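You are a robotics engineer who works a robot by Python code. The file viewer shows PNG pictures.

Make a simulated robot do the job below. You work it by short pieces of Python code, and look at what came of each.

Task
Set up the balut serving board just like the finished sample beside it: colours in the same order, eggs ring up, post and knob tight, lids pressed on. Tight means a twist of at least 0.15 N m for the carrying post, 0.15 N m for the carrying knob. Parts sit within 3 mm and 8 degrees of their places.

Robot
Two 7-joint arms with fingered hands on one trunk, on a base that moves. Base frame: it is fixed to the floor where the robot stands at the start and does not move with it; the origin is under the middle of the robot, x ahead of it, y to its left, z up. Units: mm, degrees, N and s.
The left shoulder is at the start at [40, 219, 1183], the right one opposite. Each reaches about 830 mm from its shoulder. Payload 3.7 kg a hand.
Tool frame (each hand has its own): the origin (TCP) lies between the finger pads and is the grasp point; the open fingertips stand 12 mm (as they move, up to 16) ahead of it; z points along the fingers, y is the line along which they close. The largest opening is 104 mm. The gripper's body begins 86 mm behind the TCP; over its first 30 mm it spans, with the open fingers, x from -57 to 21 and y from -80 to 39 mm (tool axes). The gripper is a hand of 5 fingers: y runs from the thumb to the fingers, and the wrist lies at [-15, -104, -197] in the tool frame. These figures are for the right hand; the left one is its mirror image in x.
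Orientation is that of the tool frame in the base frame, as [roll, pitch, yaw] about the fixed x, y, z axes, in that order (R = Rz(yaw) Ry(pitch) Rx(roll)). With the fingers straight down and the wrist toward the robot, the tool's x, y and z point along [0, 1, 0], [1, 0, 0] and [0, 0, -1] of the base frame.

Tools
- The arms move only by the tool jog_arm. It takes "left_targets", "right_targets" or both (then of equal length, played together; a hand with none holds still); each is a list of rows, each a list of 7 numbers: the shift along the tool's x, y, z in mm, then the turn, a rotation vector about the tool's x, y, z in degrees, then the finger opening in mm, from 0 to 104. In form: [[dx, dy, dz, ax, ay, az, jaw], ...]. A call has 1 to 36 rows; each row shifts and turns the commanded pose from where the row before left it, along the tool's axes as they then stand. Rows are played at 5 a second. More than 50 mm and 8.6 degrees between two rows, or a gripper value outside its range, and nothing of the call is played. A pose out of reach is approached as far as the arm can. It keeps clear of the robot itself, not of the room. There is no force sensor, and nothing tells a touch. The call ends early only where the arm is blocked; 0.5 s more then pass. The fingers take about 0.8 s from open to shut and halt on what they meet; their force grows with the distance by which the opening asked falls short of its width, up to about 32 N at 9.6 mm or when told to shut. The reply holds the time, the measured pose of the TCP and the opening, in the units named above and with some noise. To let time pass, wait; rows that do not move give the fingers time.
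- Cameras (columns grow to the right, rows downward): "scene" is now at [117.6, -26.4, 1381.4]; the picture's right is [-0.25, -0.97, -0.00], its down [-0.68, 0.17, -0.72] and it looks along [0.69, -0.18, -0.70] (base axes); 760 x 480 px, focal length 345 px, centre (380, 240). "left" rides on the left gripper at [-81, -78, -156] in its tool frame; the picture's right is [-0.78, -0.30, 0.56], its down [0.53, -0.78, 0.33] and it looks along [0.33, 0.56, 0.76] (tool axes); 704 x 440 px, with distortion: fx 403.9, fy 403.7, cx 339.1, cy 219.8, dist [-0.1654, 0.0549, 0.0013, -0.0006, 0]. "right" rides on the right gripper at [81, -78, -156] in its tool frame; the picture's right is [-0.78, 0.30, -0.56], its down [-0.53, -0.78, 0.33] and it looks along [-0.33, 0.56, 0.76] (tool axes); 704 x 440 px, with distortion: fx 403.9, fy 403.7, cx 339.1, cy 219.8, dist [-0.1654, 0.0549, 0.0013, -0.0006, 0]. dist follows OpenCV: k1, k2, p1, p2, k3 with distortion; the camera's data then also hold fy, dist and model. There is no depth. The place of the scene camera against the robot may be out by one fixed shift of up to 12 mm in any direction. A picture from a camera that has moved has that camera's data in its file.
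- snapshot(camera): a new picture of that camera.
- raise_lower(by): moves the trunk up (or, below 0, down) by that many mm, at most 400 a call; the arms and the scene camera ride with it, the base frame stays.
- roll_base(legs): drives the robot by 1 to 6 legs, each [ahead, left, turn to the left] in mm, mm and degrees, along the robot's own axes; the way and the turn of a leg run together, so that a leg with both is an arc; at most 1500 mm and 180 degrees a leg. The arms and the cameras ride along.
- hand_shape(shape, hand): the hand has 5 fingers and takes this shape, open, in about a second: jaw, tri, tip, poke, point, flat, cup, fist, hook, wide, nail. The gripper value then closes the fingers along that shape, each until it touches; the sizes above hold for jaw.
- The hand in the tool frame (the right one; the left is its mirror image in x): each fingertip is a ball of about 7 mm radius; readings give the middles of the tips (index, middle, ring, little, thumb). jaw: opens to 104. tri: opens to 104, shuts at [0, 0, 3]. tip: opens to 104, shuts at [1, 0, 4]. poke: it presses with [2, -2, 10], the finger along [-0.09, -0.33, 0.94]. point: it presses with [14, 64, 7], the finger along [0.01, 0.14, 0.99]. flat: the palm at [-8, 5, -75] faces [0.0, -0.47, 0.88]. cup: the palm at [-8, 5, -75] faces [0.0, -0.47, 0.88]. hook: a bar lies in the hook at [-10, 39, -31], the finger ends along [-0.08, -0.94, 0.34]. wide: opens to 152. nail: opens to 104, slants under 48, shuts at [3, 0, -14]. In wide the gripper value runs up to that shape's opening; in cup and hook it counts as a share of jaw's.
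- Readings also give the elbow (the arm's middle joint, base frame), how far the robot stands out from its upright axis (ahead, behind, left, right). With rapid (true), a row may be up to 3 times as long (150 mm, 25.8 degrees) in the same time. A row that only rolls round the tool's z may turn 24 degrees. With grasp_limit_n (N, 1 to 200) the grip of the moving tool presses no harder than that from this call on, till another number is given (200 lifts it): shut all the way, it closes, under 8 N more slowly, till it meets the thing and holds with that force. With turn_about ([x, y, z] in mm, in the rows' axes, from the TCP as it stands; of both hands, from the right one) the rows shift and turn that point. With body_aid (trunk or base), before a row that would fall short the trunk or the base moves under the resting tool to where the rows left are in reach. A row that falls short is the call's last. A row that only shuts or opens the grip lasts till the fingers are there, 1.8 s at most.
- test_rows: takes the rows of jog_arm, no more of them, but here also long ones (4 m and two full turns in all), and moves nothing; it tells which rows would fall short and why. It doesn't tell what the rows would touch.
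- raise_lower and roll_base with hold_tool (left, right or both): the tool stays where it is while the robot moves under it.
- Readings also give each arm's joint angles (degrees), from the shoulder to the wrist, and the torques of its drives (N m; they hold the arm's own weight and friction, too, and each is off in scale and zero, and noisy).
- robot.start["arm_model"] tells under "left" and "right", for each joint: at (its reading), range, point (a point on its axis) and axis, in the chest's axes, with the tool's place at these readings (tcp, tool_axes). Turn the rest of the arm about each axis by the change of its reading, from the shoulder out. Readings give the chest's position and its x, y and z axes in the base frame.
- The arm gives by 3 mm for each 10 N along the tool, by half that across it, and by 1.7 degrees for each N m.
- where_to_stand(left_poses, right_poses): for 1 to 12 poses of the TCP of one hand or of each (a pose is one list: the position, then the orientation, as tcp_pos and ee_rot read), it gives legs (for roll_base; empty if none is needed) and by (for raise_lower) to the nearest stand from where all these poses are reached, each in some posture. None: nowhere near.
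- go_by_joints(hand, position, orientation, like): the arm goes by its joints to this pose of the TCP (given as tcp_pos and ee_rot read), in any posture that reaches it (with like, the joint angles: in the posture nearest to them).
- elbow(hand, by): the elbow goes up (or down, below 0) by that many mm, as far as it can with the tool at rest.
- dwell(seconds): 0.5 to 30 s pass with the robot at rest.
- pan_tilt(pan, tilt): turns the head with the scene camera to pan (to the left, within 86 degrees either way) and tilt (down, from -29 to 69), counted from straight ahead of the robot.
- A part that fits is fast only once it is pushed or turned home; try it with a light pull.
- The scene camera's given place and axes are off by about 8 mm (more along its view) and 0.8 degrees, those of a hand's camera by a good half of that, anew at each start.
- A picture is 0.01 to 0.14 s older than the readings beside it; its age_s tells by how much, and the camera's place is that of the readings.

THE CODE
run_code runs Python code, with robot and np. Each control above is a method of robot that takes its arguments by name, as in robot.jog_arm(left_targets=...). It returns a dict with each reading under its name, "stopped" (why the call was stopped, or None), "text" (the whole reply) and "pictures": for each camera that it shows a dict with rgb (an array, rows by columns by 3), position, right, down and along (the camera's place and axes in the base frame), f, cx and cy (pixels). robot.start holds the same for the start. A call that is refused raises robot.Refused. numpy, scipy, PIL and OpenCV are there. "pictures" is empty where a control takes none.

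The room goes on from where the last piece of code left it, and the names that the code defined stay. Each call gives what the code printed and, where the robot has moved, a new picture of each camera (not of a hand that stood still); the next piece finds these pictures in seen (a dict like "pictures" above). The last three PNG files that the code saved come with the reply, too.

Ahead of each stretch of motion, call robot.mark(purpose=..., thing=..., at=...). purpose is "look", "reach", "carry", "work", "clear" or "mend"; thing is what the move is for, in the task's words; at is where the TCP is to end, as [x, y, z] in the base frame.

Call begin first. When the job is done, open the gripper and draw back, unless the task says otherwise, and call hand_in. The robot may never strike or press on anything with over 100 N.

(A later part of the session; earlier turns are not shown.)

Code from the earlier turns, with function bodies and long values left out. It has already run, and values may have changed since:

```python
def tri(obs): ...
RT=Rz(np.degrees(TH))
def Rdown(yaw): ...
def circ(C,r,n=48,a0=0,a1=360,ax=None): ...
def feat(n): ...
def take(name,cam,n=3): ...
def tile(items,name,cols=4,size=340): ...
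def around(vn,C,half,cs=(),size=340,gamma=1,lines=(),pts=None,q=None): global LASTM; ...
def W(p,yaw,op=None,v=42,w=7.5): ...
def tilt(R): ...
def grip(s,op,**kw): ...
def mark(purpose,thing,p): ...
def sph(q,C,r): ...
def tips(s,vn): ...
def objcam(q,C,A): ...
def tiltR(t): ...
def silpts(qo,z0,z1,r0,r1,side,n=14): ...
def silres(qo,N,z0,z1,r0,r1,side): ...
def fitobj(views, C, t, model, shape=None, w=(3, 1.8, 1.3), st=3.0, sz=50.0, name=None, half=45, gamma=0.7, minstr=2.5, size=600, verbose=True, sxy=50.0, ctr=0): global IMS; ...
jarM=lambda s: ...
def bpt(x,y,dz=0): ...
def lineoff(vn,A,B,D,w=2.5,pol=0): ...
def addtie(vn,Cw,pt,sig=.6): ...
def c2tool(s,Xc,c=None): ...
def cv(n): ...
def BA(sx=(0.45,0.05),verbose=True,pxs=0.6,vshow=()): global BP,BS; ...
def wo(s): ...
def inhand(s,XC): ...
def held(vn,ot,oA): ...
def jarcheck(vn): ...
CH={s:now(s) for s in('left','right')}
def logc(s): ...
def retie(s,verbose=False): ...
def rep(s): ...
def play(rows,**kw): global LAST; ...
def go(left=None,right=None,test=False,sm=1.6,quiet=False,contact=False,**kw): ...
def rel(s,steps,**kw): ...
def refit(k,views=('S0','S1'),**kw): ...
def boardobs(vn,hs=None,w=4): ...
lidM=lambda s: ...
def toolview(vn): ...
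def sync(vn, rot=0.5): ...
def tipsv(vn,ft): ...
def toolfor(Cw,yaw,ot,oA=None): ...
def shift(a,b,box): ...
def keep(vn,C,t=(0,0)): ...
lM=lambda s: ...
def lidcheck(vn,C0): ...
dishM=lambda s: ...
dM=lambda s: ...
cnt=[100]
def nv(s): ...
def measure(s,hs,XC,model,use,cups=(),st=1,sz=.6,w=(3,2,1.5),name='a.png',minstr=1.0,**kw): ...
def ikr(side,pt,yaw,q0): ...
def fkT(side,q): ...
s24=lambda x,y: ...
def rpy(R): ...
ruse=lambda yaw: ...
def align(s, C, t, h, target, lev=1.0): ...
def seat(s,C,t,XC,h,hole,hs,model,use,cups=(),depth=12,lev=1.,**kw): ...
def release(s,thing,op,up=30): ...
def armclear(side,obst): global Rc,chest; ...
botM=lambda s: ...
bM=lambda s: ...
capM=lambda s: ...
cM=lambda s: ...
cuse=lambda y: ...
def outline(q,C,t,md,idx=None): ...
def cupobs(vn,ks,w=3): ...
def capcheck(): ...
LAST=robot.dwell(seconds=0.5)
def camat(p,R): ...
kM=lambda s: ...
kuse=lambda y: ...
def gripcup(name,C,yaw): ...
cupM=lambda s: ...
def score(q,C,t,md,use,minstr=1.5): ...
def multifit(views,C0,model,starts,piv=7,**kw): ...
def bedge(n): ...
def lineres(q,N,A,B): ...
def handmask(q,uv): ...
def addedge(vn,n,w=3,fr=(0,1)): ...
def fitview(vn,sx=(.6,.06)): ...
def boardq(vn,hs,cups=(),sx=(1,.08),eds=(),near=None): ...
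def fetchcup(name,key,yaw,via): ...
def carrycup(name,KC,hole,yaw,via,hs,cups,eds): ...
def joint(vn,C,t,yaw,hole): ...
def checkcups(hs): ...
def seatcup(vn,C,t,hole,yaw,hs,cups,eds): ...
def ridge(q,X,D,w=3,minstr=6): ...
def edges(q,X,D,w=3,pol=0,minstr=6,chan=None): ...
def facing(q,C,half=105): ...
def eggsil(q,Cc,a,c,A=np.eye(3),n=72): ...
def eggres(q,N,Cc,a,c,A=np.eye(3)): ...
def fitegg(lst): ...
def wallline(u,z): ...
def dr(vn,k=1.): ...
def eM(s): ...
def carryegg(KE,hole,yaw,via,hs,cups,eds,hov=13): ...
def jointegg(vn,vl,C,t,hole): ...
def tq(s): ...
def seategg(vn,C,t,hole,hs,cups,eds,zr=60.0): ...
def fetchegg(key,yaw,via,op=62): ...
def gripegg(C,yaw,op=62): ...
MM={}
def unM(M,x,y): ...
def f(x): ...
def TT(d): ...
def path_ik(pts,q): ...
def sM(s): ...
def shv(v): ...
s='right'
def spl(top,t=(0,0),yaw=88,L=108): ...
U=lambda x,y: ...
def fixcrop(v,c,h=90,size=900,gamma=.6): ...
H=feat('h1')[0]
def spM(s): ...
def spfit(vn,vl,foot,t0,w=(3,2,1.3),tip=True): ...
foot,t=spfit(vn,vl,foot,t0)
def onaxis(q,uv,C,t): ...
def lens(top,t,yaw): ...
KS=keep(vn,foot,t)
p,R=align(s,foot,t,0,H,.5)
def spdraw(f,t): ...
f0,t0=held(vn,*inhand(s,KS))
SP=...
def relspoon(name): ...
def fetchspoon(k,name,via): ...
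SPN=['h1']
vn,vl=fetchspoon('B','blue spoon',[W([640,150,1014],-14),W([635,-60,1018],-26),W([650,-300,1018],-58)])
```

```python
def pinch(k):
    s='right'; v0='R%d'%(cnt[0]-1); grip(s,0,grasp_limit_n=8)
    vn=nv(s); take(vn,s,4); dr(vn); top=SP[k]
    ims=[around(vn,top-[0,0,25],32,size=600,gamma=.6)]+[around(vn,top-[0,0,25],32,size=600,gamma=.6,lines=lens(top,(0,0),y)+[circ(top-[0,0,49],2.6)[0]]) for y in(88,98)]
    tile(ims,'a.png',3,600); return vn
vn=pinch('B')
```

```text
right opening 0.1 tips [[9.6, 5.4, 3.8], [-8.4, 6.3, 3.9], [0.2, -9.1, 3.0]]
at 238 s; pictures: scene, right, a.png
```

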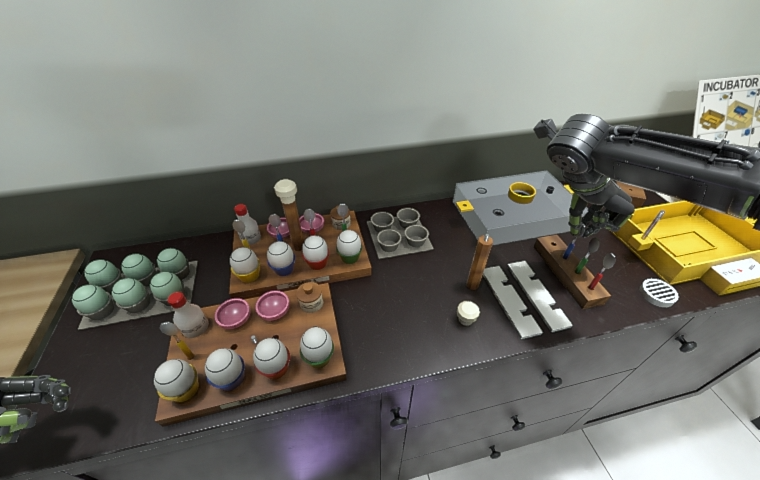

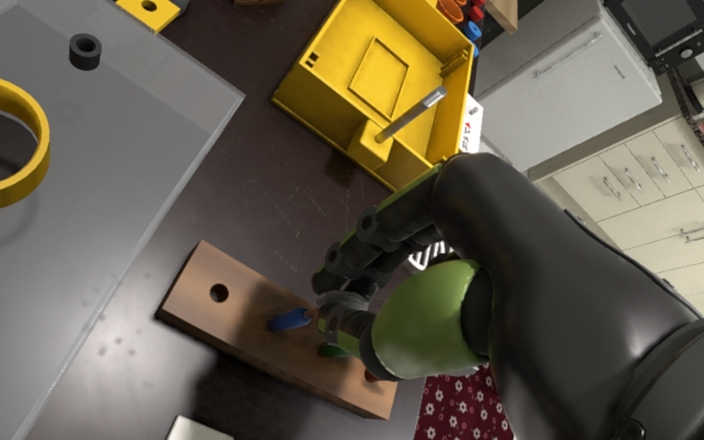

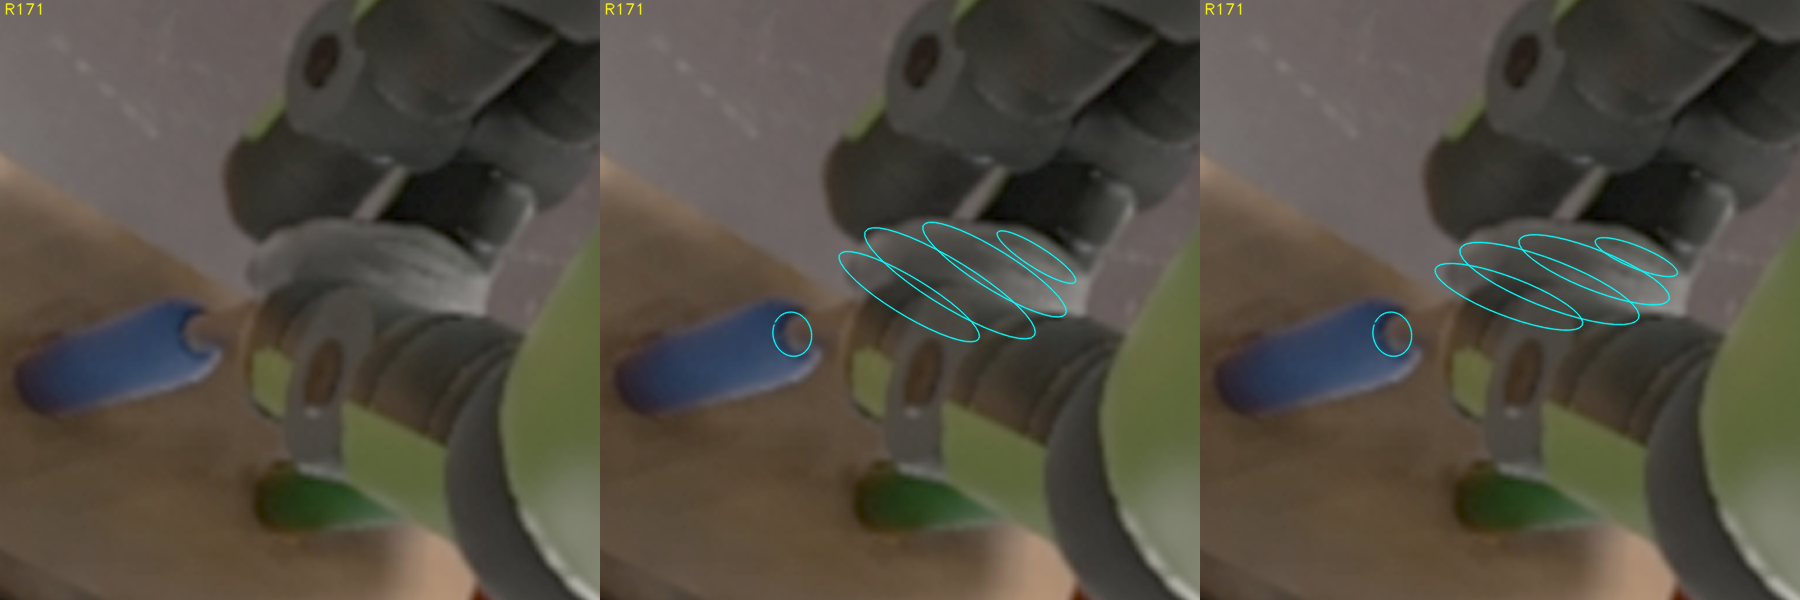

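```python
def carryspoon(name,hole,yw,via,hs,cups):
    s='right'; H=feat(hole)[0]; p0,R0_=CH[s]; mark('carry',name,H+[0,0,85])
    w=[W(p0+[0,0,26],R0_,v=9),W(p0+[0,0,52],R0_,v=20)]+via+[W(H+[0,-25,135],yw),W(H+[0,0,123],yw,v=22),W(H+[0,0,108],yw,v=12)]
    go(right=w,test=True); go(right=w,sm=2); print(LAST['right_fingertips'])
    vn=nv(s); take(vn,s,4); boardq(vn,hs,cups,eds=['front','left']); sync(vn)
    vl=nv('left'); take(vl,'left',4); boardq(vl,[h for h in['h2','h3','h4'] if h not in SPN],['d1','d2'],eds=['left'])
    tp,tR=CH[s]; top=tp+[0,0,11]
    im=around(vn,H+[0,0,55],48,[feat(hole)],size=900,gamma=.7,lines=spdraw(top-[0,0,111.4],(0,0))); MM[vn]=LASTM.copy()
    im2=around(vl,H+[0,0,55],70,[feat(hole)],size=900,gamma=.7,lines=spdraw(top-[0,0,111.4],(0,0))); MM[vl]=LASTM.copy()
    tile([im,im2],'a.png',2,900); return vn,vl
vn,vl=carryspoon('blue spoon','h2',-2,[W([668,-425,1012],-80,v=34),W([622,-290,1014],-56),W([630,-80,1014],-18),W([641,0,1012],-6)],['h3'],['d1','kY','kB'])
```

```text
24 rows every row is in reach
right fingertips at the last pose, as now bent (base frame): [[668.0, 46.0, 978.0], [664.0, 30.0, 978.0], [647.0, 16.0, 1042.0], [644.0, 7.0, 1048.0], [651.0, 41.0, 979.0]]
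right cmd [640.8 162.7 982.9] yaw -2.0 | cam-cmd [-0.3 -0.8 -2. ] read-cmd [ 0.3 -1.  -2. ] rot [-0.07, 0.12, 0.18] | open 0.1 q [91, -6, -92, 90, 54, -92, 98] elb [543.0, -144.0, 1191.0]
[[9.6, 5.4, 3.8], [-9.5, 5.9, 4.0], [-24.9, -4.1, -65.0], [-37.2, -5.9, -70.3], [-0.1, -8.0, 3.0]]
 view R172 [0.21 0.37 1.2 ] [0.03 0.01 0.  ] n 137 med 0.15
 sync [ 0.51  0.14 -0.73] [-0.04  0.13  0.18]
 view L173 [ 0.15  1.01 -0.69] [0.05 0.01 0.03] n 133 med 0.11
at 244 s; pictures: scene, right, a.png
```

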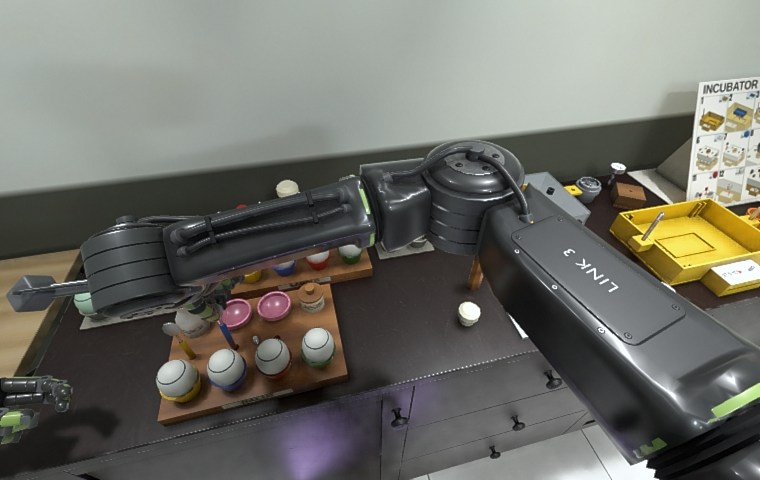

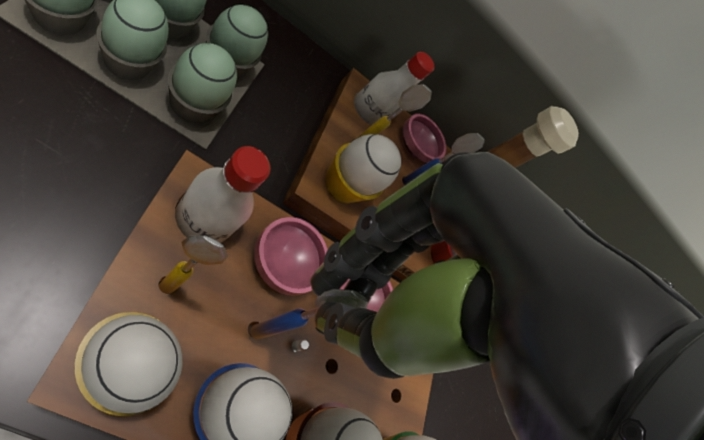

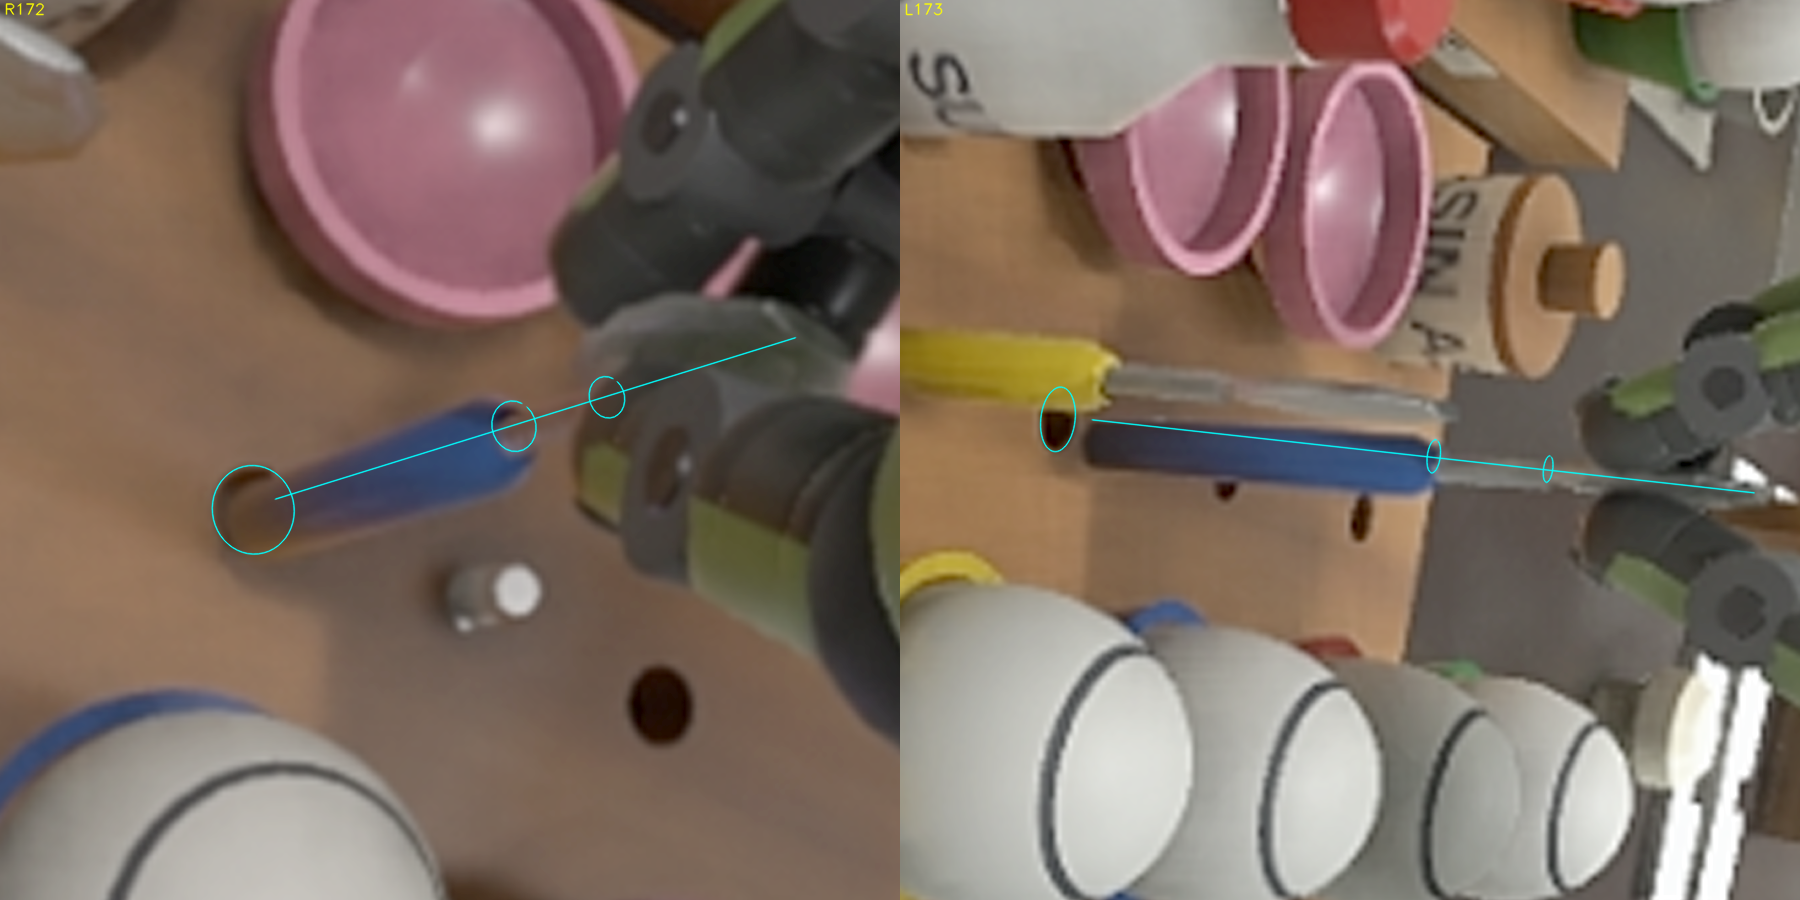

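```python
def spinit(vn,vl,fr,fl,hr,hl):
    f0=tri([(cv(vn),unM(MM[vn],*fr)),(cv(vl),unM(MM[vl],*fl))]); h0=tri([(cv(vn),unM(MM[vn],*hr)),(cv(vl),unM(MM[vl],*hl))]); print(f0,h0)
    a=h0[0]-f0[0]; return f0[0],np.degrees(a[:2]/a[2])
H=feat('h2')[0]
foot,t0=spinit(vn,vl,(270,527),(197,443),(516,428),(535,466)); print(foot-H,t0)
foot,t=spfit(vn,vl,foot,t0,w=(2,1.5,1.3)); print('foot-hole',foot-H)
im=around(vn,H+[0,0,15],18,size=700,gamma=.6).astype(float); im=np.clip((im-im.mean((0,1)))*3+128,0,255).astype(np.uint8)
im2=around(vn,H+[0,0,15],18,[feat('h2'),(foot,4.2)],size=700,gamma=.6)
top=foot+tiltR(t)@[0,0,111.4]; print(CH[s][1].T@(top-CH[s][0]))
tile([im,im2,around(vn,top-[0,0,12],20,size=700,gamma=.6,lines=lens(top,t,0)+spdraw(foot,t))],'b.png',3,700)
```

```text
(array([637.3, 162.6, 883.5]), [0.0, 0.0]) (array([640.3, 163. , 944.8]), [0.6, 0.6])
[-3.5 -0.1  8.6] [2.7 0.4]
 C [637.07 164.86 884.09] lean [ 2.34 -1.54] shape [] sd [0.17 0.22 0.23 0.19 0.45] n 111 med 0.19
foot-hole [-3.7  2.2  9.2]
[ -0.9   0.3 -13.2]
at 244 s; pictures: a.png
```

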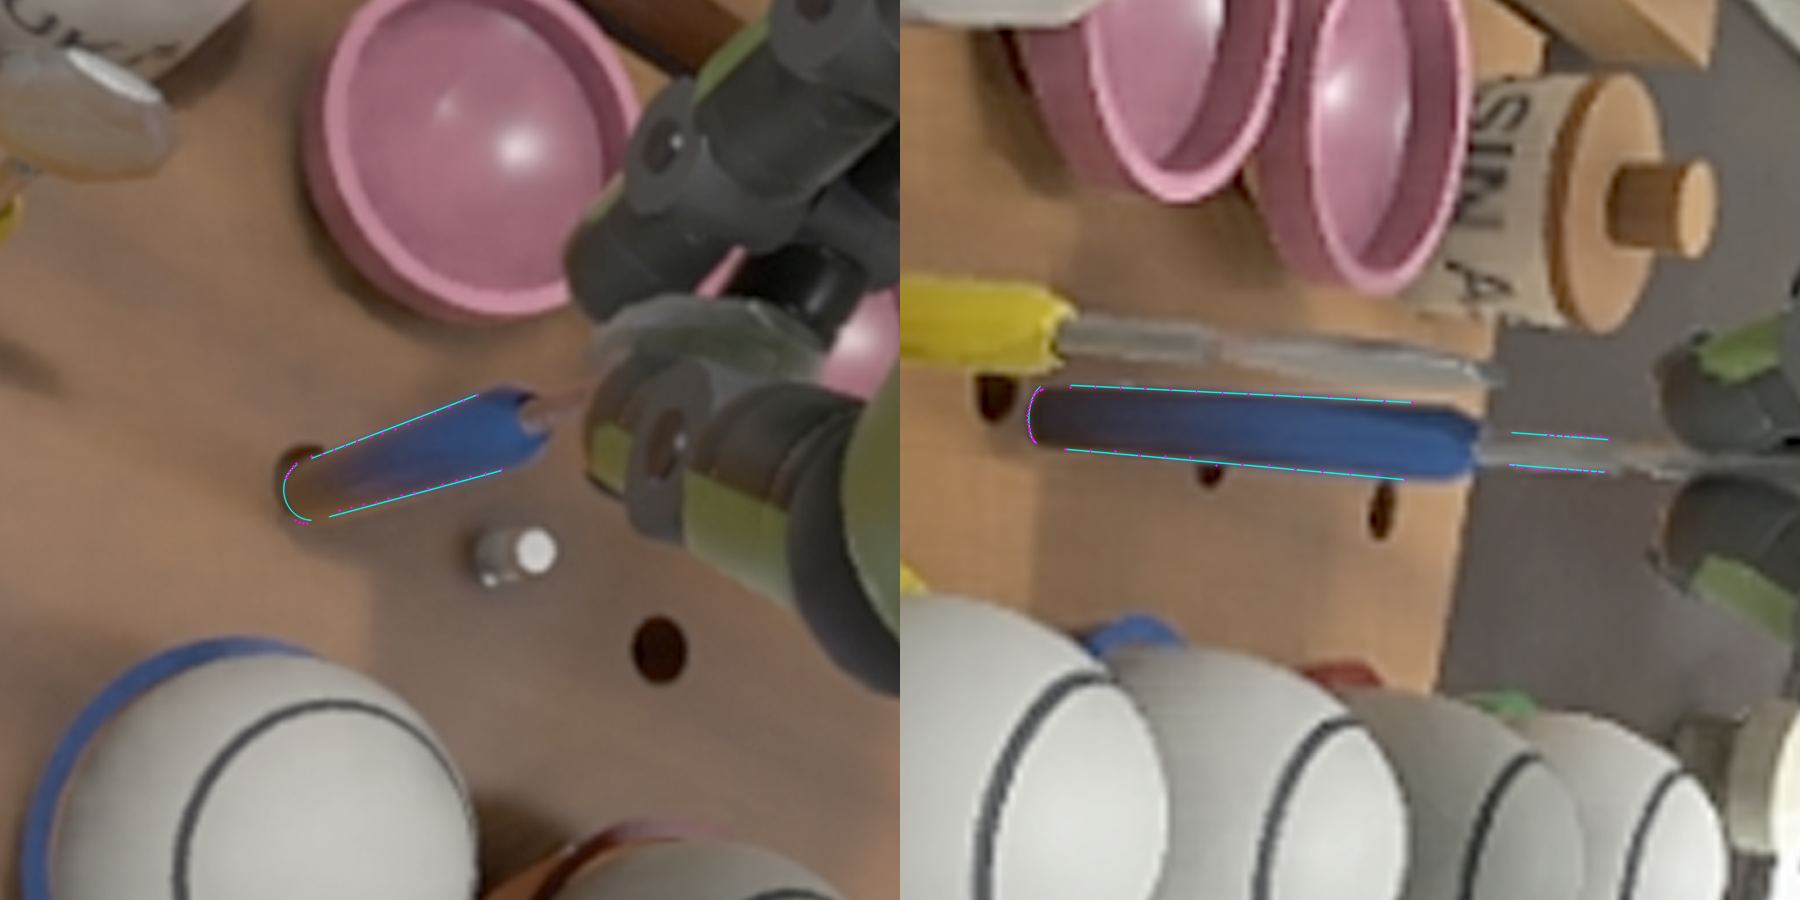

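```python
def spfit2(vn,vl,foot,t0,w=(2,1.5,1.3),name='a.png'):
    q,ql=cv(vn),cv(vl)
    return fitobj([(q,[(0,.1,1),(1,.1,1)]),(ql,[(0,),(1,),(4,)+facing(ql,foot,65)])],foot,t0,spM,st=5,sz=2,half=55,ctr=45,w=w,minstr=1.5,name=name,size=900)[:2]
f2,t2=spfit2(vn,vl,foot,t,name=None); print(f2-H)
im=around(vn,H+[0,0,15],18,size=640,gamma=.6).astype(float); im=np.clip((im-im.mean((0,1)))*3+128,0,255).astype(np.uint8)
im2=around(vn,H+[0,0,15],18,[feat('h2'),(f2,4.2)],size=640,gamma=.6)
top=f2+tiltR(t2)@[0,0,111.4]; print(CH[s][1].T@(top-CH[s][0]))
tile([im,im2,around(vn,top-[0,0,24],28,size=640,gamma=.6,lines=lens(top,t2,0)+spdraw(f2,t2))],'b.png',3,640)
```

```text
C [636.97 165.25 884.31] lean [ 2.65 -2.23] shape [] sd [0.25 0.57 0.35 0.46 0.93] n 75 med 0.15
[-3.8  2.6  9.4]
[ -1.9   0.8 -13.4]
at 244 s; pictures: b.png
```

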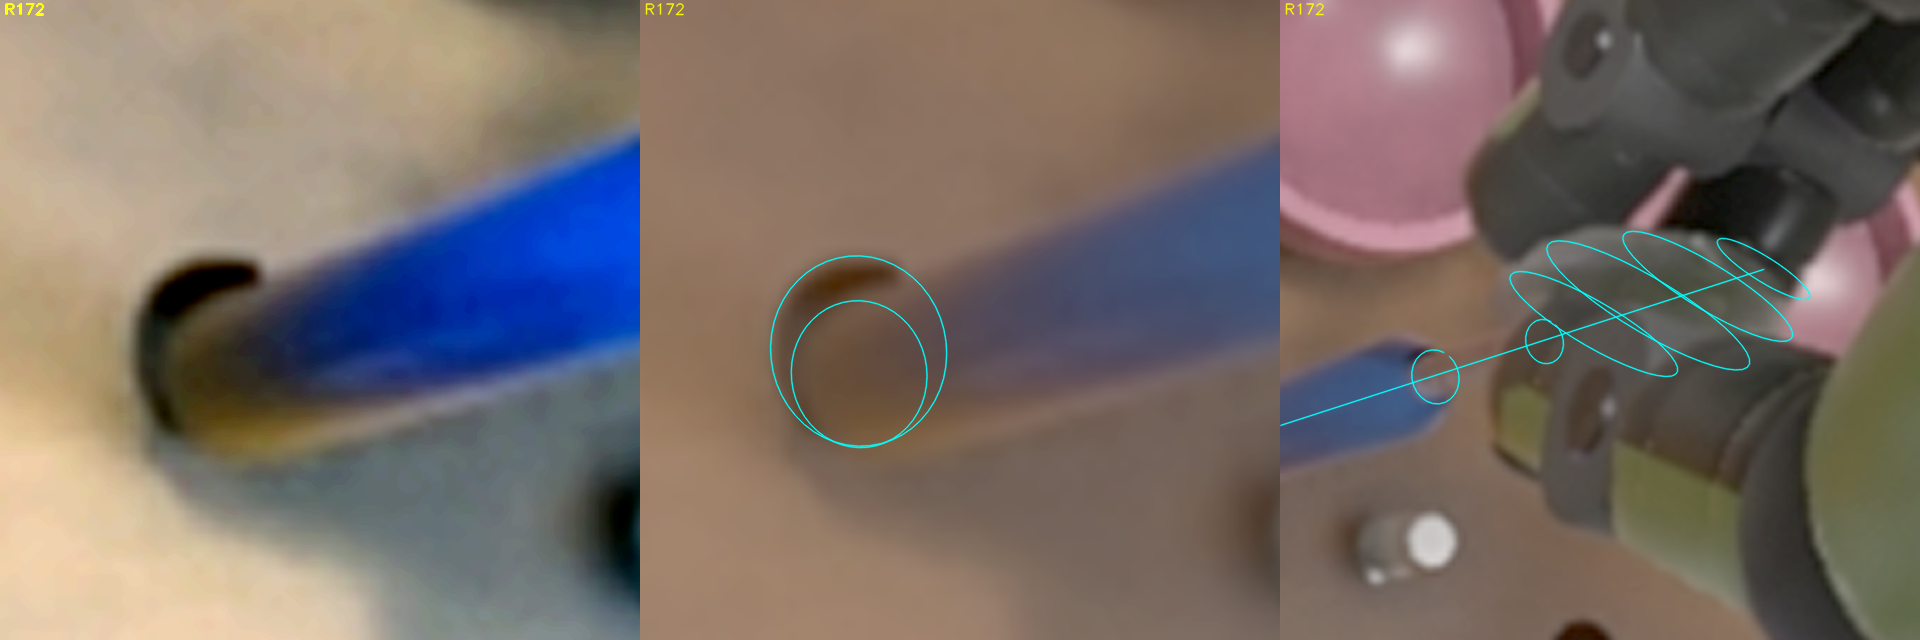

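```python
def spcheck(KS,hole,hs,cups):
    s='right'; H=feat(hole)[0]
    vn=nv(s); take(vn,s,3); boardq(vn,hs,cups,eds=['front','left'])
    vl=nv('left'); take(vl,'left',3); boardq(vl,[h for h in['h3','h4'] if h not in SPN+[hole]],['d1','d2'],eds=['left'])
    f0,t0=held(vn,*inhand(s,KS)); print('exp',f0-H,t0)
    tile([around(vn,H+[0,0,35],40,[feat(hole)],size=800,gamma=.7,lines=spdraw(f0,t0)),around(vl,H+[0,0,45],60,[feat(hole)],size=800,gamma=.7,lines=spdraw(f0,t0))],'a.png',2,800)
    return vn,vl,f0,t0
def spstart(vn,foot,t,hole,hs,cups,lev=.8):
    s='right'; H=feat(hole)[0]; KS=keep(vn,foot,t); p,R=align(s,foot,t,0,H,lev)
    go(right=[W(p+[0,0,4],R,v=4,w=2),W(p+[0,0,-3.5],R,v=3.5)],sm=1,contact=True)
    return (KS,)+spcheck(KS,hole,hs,cups)
KS,vn,vl,f0,t0=spstart(vn,H+[-3.6,1.8,9.2],np.array([2.4,-1.]),'h2',['h3'],['d1','kY','kB'])
```

```text
right cmd [641.6 162.4 969.5] yaw -1.9 | cam-cmd [-0.2 -0.5 -0.1] read-cmd [ 0.9 -2.1 -1.7] rot [0.03, 0.0, -0.03] | open 0.1 q [90, -6, -93, 90, 51, -93, 98] elb [544.0, -143.0, 1180.0]
 view R174 [-0.68 -0.64  0.41] [0.02 0.   0.09] n 125 med 0.15
 view L175 [ 0.11  1.04 -0.61] [0.04 0.   0.02] n 124 med 0.10
exp [-0.1 -0.4 -3.1] [ 0.4 -0.3]
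at 245 s; pictures: scene, right, a.png
```

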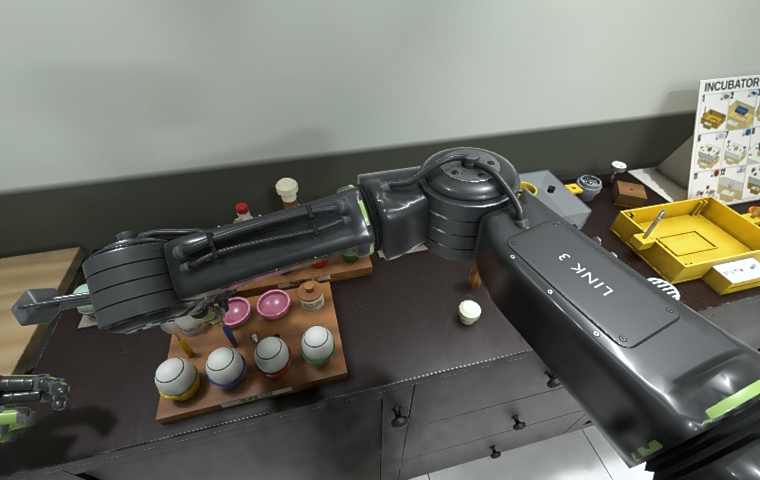

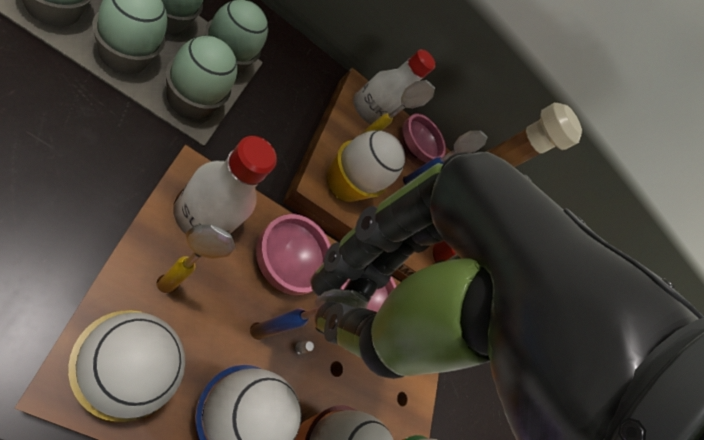

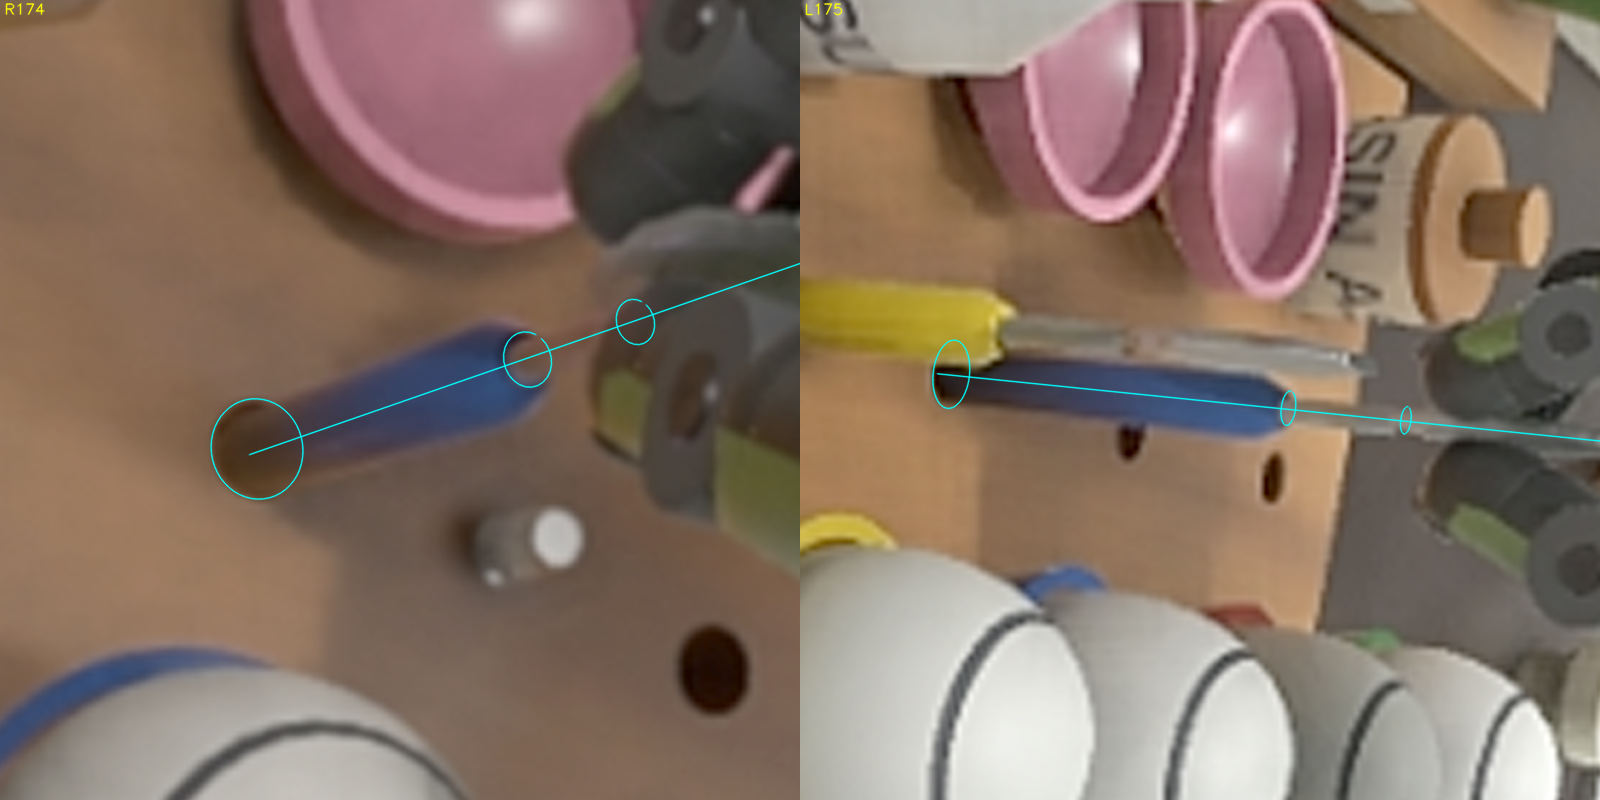

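```python
rel(s,[([-.1,.2,-11.9],None,None,4)],sm=1,contact=True)
vn,vl,f0,t0=spcheck(KS,'h2',['h3'],['d1','kY','kB'])
```

```text
right cmd [641.5 162.6 957.6] yaw -1.9 | cam-cmd [-0.4  0.6  1.8] read-cmd [-0.1 -0.7  2.1] rot [0.12, -0.17, 0.03] | open 0.1 q [89, -7, -94, 90, 50, -93, 99] elb [542.0, -144.0, 1172.0]
 view R176 [-0.43 -1.47 -0.13] [0.01 0.03 0.02] n 121 med 0.13
 view L177 [ 0.36  0.9  -0.83] [0.06 0.01 0.03] n 121 med 0.10
exp [ -0.    0.  -13.6] [ 0.3 -0.4]
at 246 s; pictures: scene, right, a.png
```

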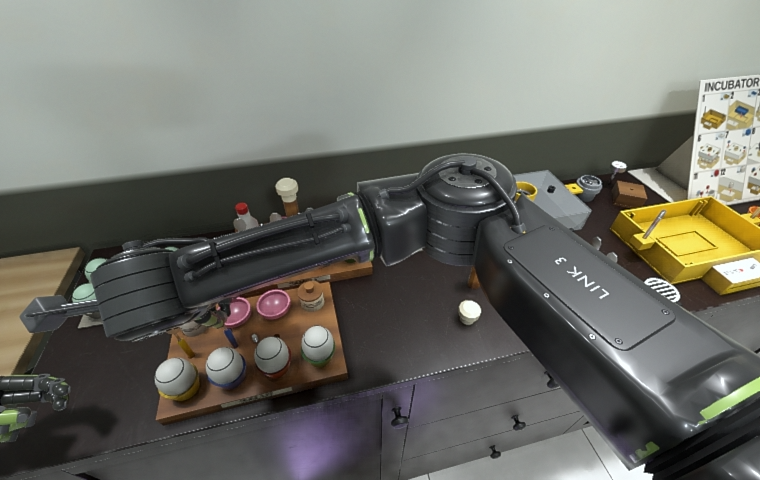

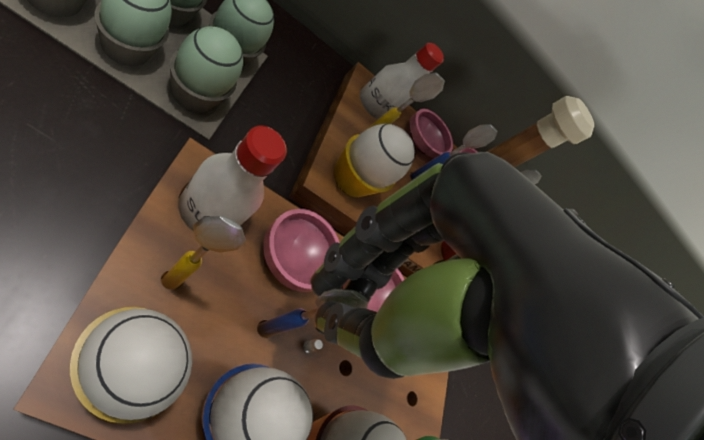

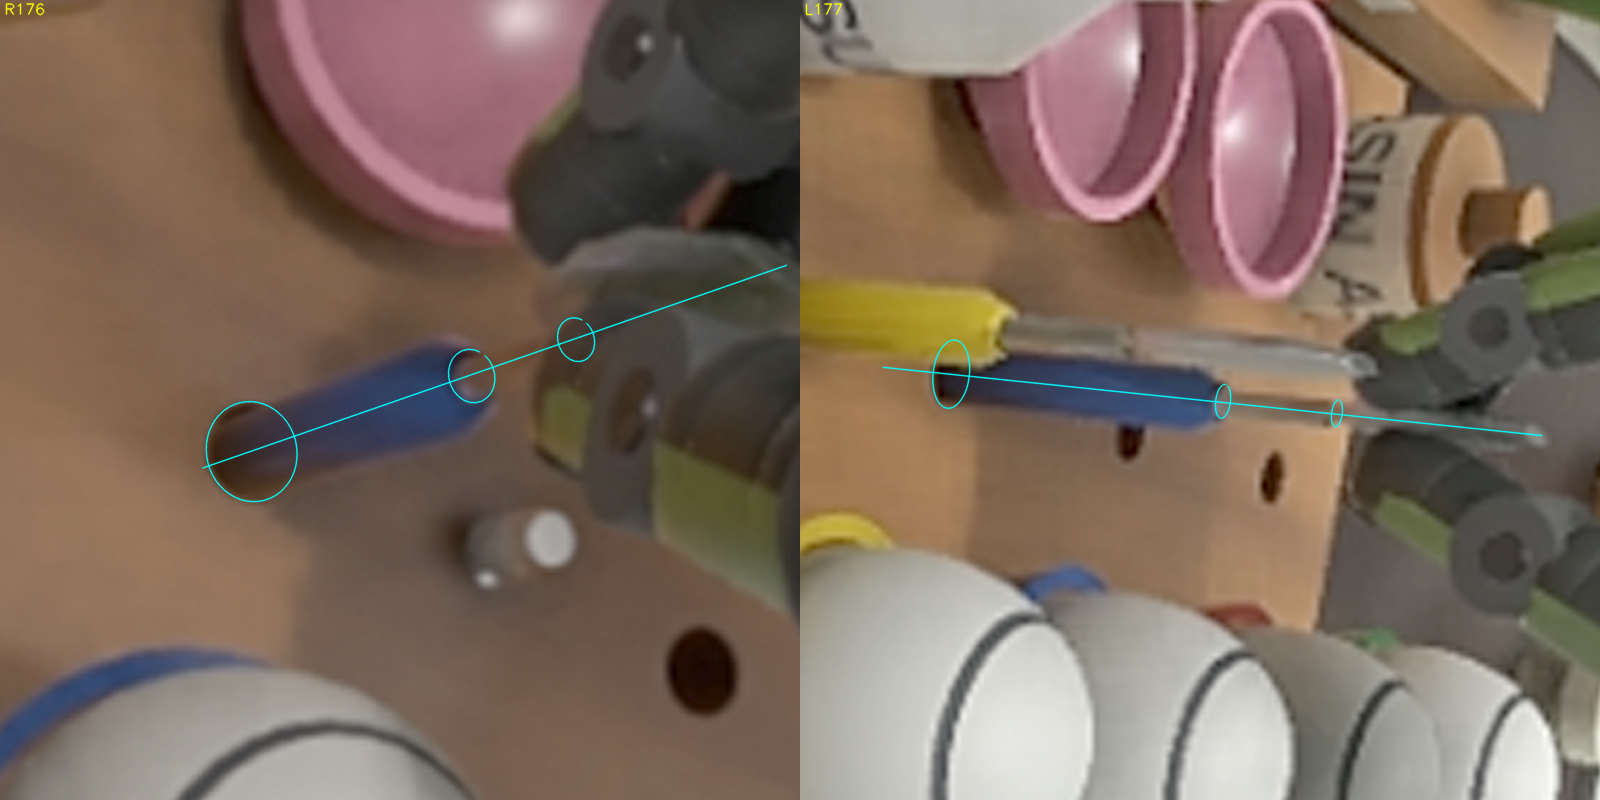

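```python
def relspoon(name,dz=.4):
    s='right'; p0,R0_=CH[s]; mark('clear',name,p0+[0,0,30])
    go(right=[W(p0+[0,0,dz],R0_,8,v=1),W(p0+[0,0,dz],R0_,24),W(p0+[0,0,30],R0_,26,v=18)],quiet=True,sm=1)
SPN.append('h2')
relspoon('blue spoon')
vn,vl=fetchspoon('R','red spoon',[W([636,90,1014],-6),W([615,-100,1018],-30),W([600,-300,1016],-62)])
```

```text
22 rows every row is in reach
right fingertips at the last pose, as now bent (base frame): [[499.0, -607.0, 949.0], [482.0, -603.0, 949.0], [472.0, -573.0, 1009.0], [461.0, -569.0, 1015.0], [499.0, -565.0, 950.0]]
right cmd [ 595.8 -481.7  953.1] yaw -92.0 | cam-cmd [ 0.6 -1.   0.9] read-cmd [ 0.1 -1.9  0.3] rot [-0.23, -0.08, 0.07] | open 23.4 q [101, 77, -109, 106, 58, -101, 121] elb [320.0, -505.0, 1196.0]
 view L179 [ 0.22  1.5  -1.01] [ 0.05 -0.    0.02] n 108 med 0.09
at 254 s; pictures: scene, right, a.png
```

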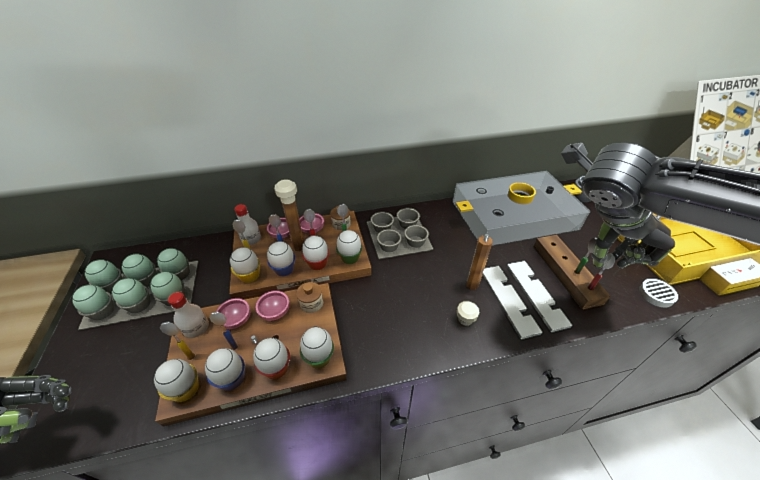

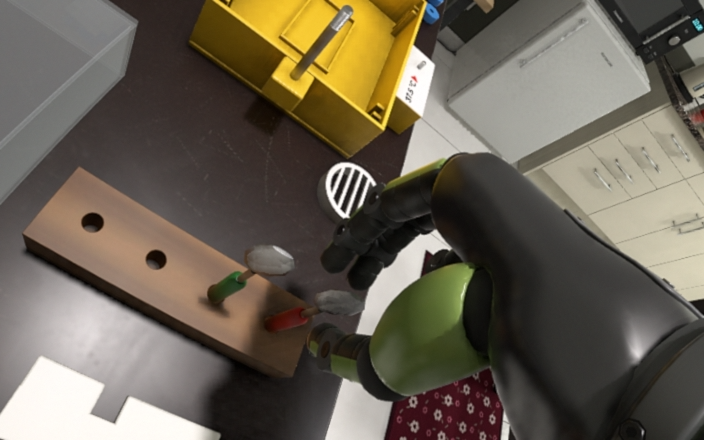

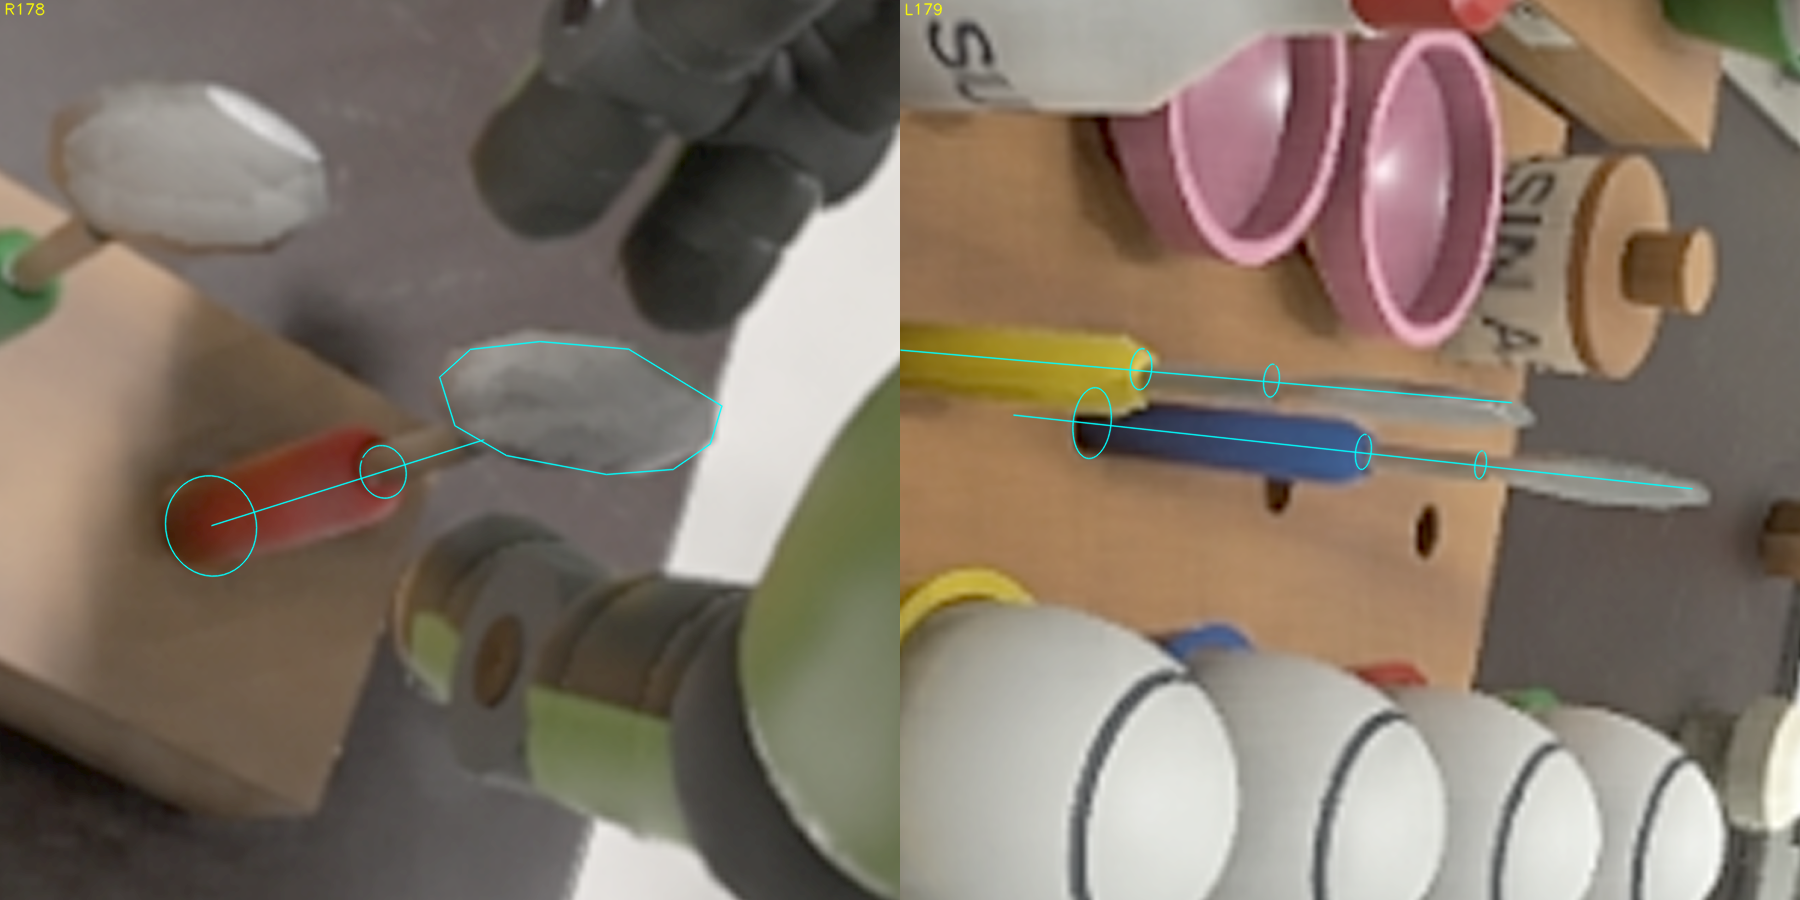

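```python
vn=pinch('R')
```

```text
right opening 0.1 tips [[10.5, 5.1, 4.3], [-7.8, 5.7, 4.7], [0.0, -8.7, 3.4]]
at 255 s; pictures: scene, right, a.png
```

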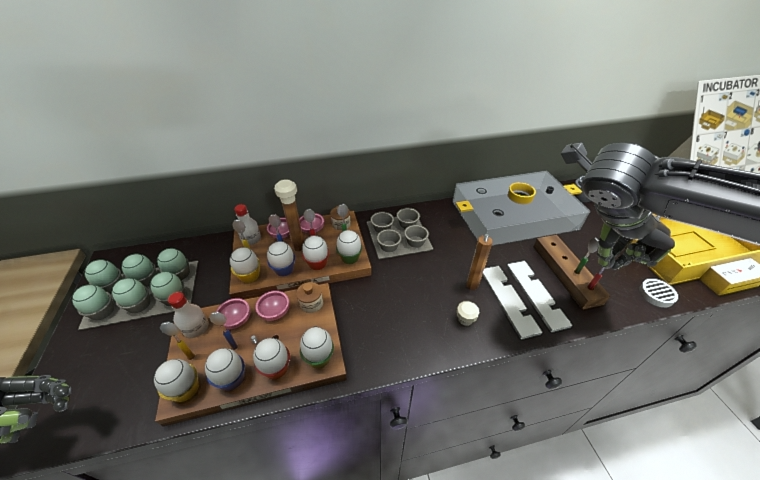

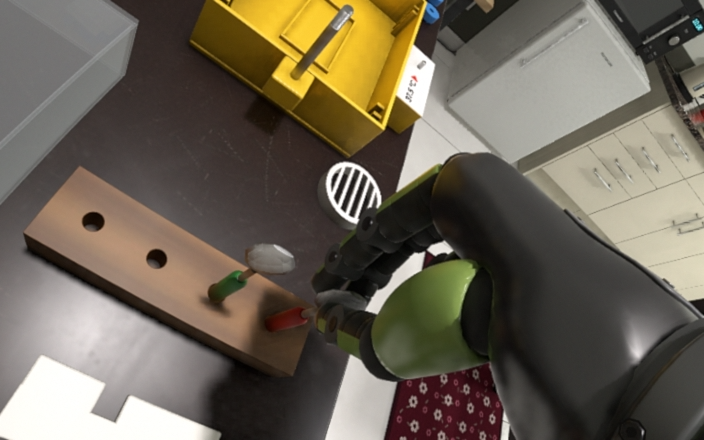

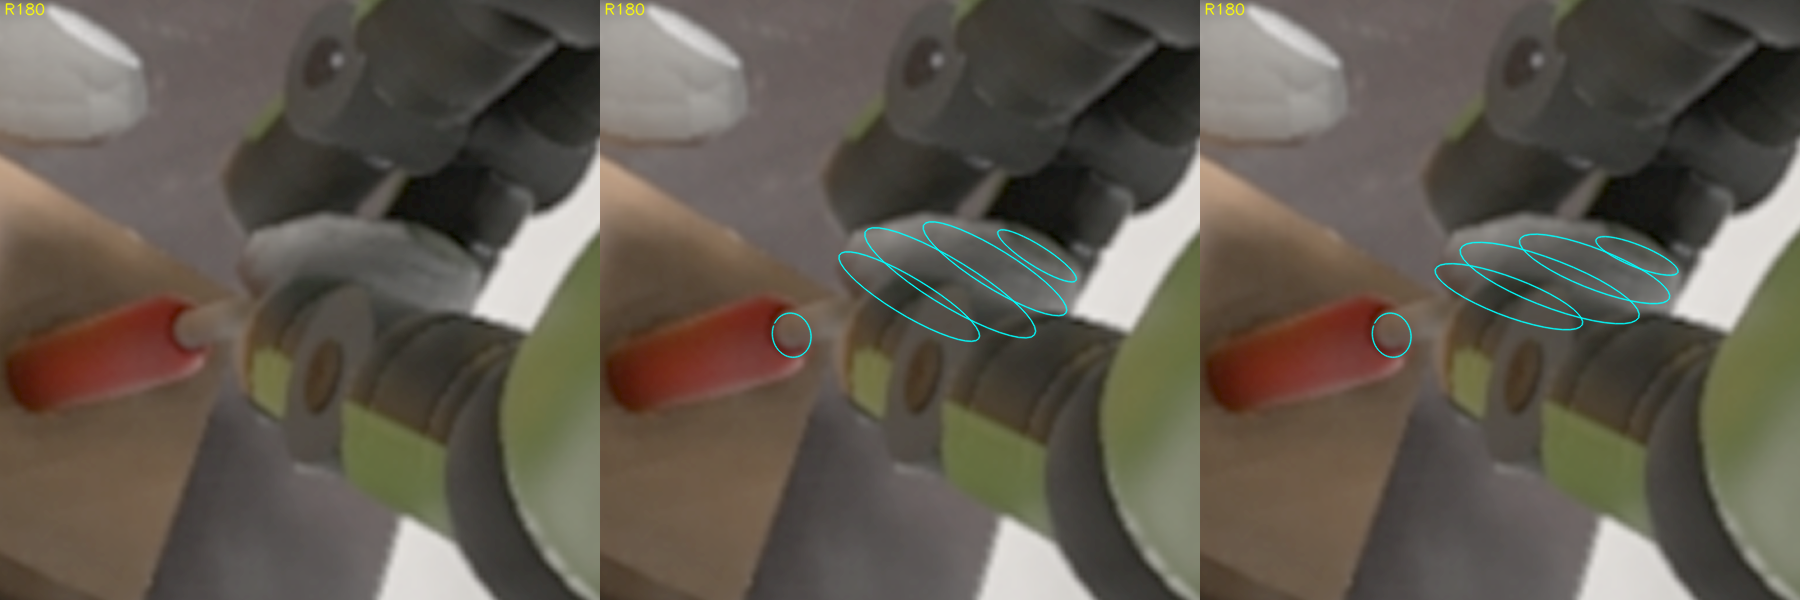

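```python
vn,vl=carryspoon('red spoon','h3',-1,[W([598,-425,1010],-78,v=34),W([610,-290,1014],-54),W([632,-80,1014],-17),W([641,0,1012],-4)],['h4'],['d1','kY','kB','kR'])
```

```text
23 rows every row is in reach
right fingertips at the last pose, as now bent (base frame): [[653.0, -17.0, 979.0], [651.0, -35.0, 979.0], [634.0, -49.0, 1043.0], [632.0, -60.0, 1049.0], [638.0, -24.0, 980.0]]
right cmd [640.7  96.7 982.9] yaw -1.0 | cam-cmd [-1.5 -1.4 -0.2] read-cmd [ 0.1 -2.1 -1.3] rot [0.1, -0.03, 0.08] | open 0.1 q [101, 5, -101, 103, 62, -84, 103] elb [545.0, -209.0, 1237.0]
[[10.1, 3.9, 3.4], [-7.8, 4.8, 4.8], [-24.3, -5.4, -64.5], [-37.2, -6.4, -69.4], [0.0, -8.7, 3.4]]
 view R181 [ 0.19 -0.22  0.37] [0.06 0.04 0.1 ] n 153 med 0.16
 sync [-0.69 -0.86  0.21] [0.15 0.01 0.19]
 view L182 [-0.43  1.31 -0.83] [ 0.04  0.01 -0.  ] n 110 med 0.10
at 261 s; pictures: scene, right, a.png
```

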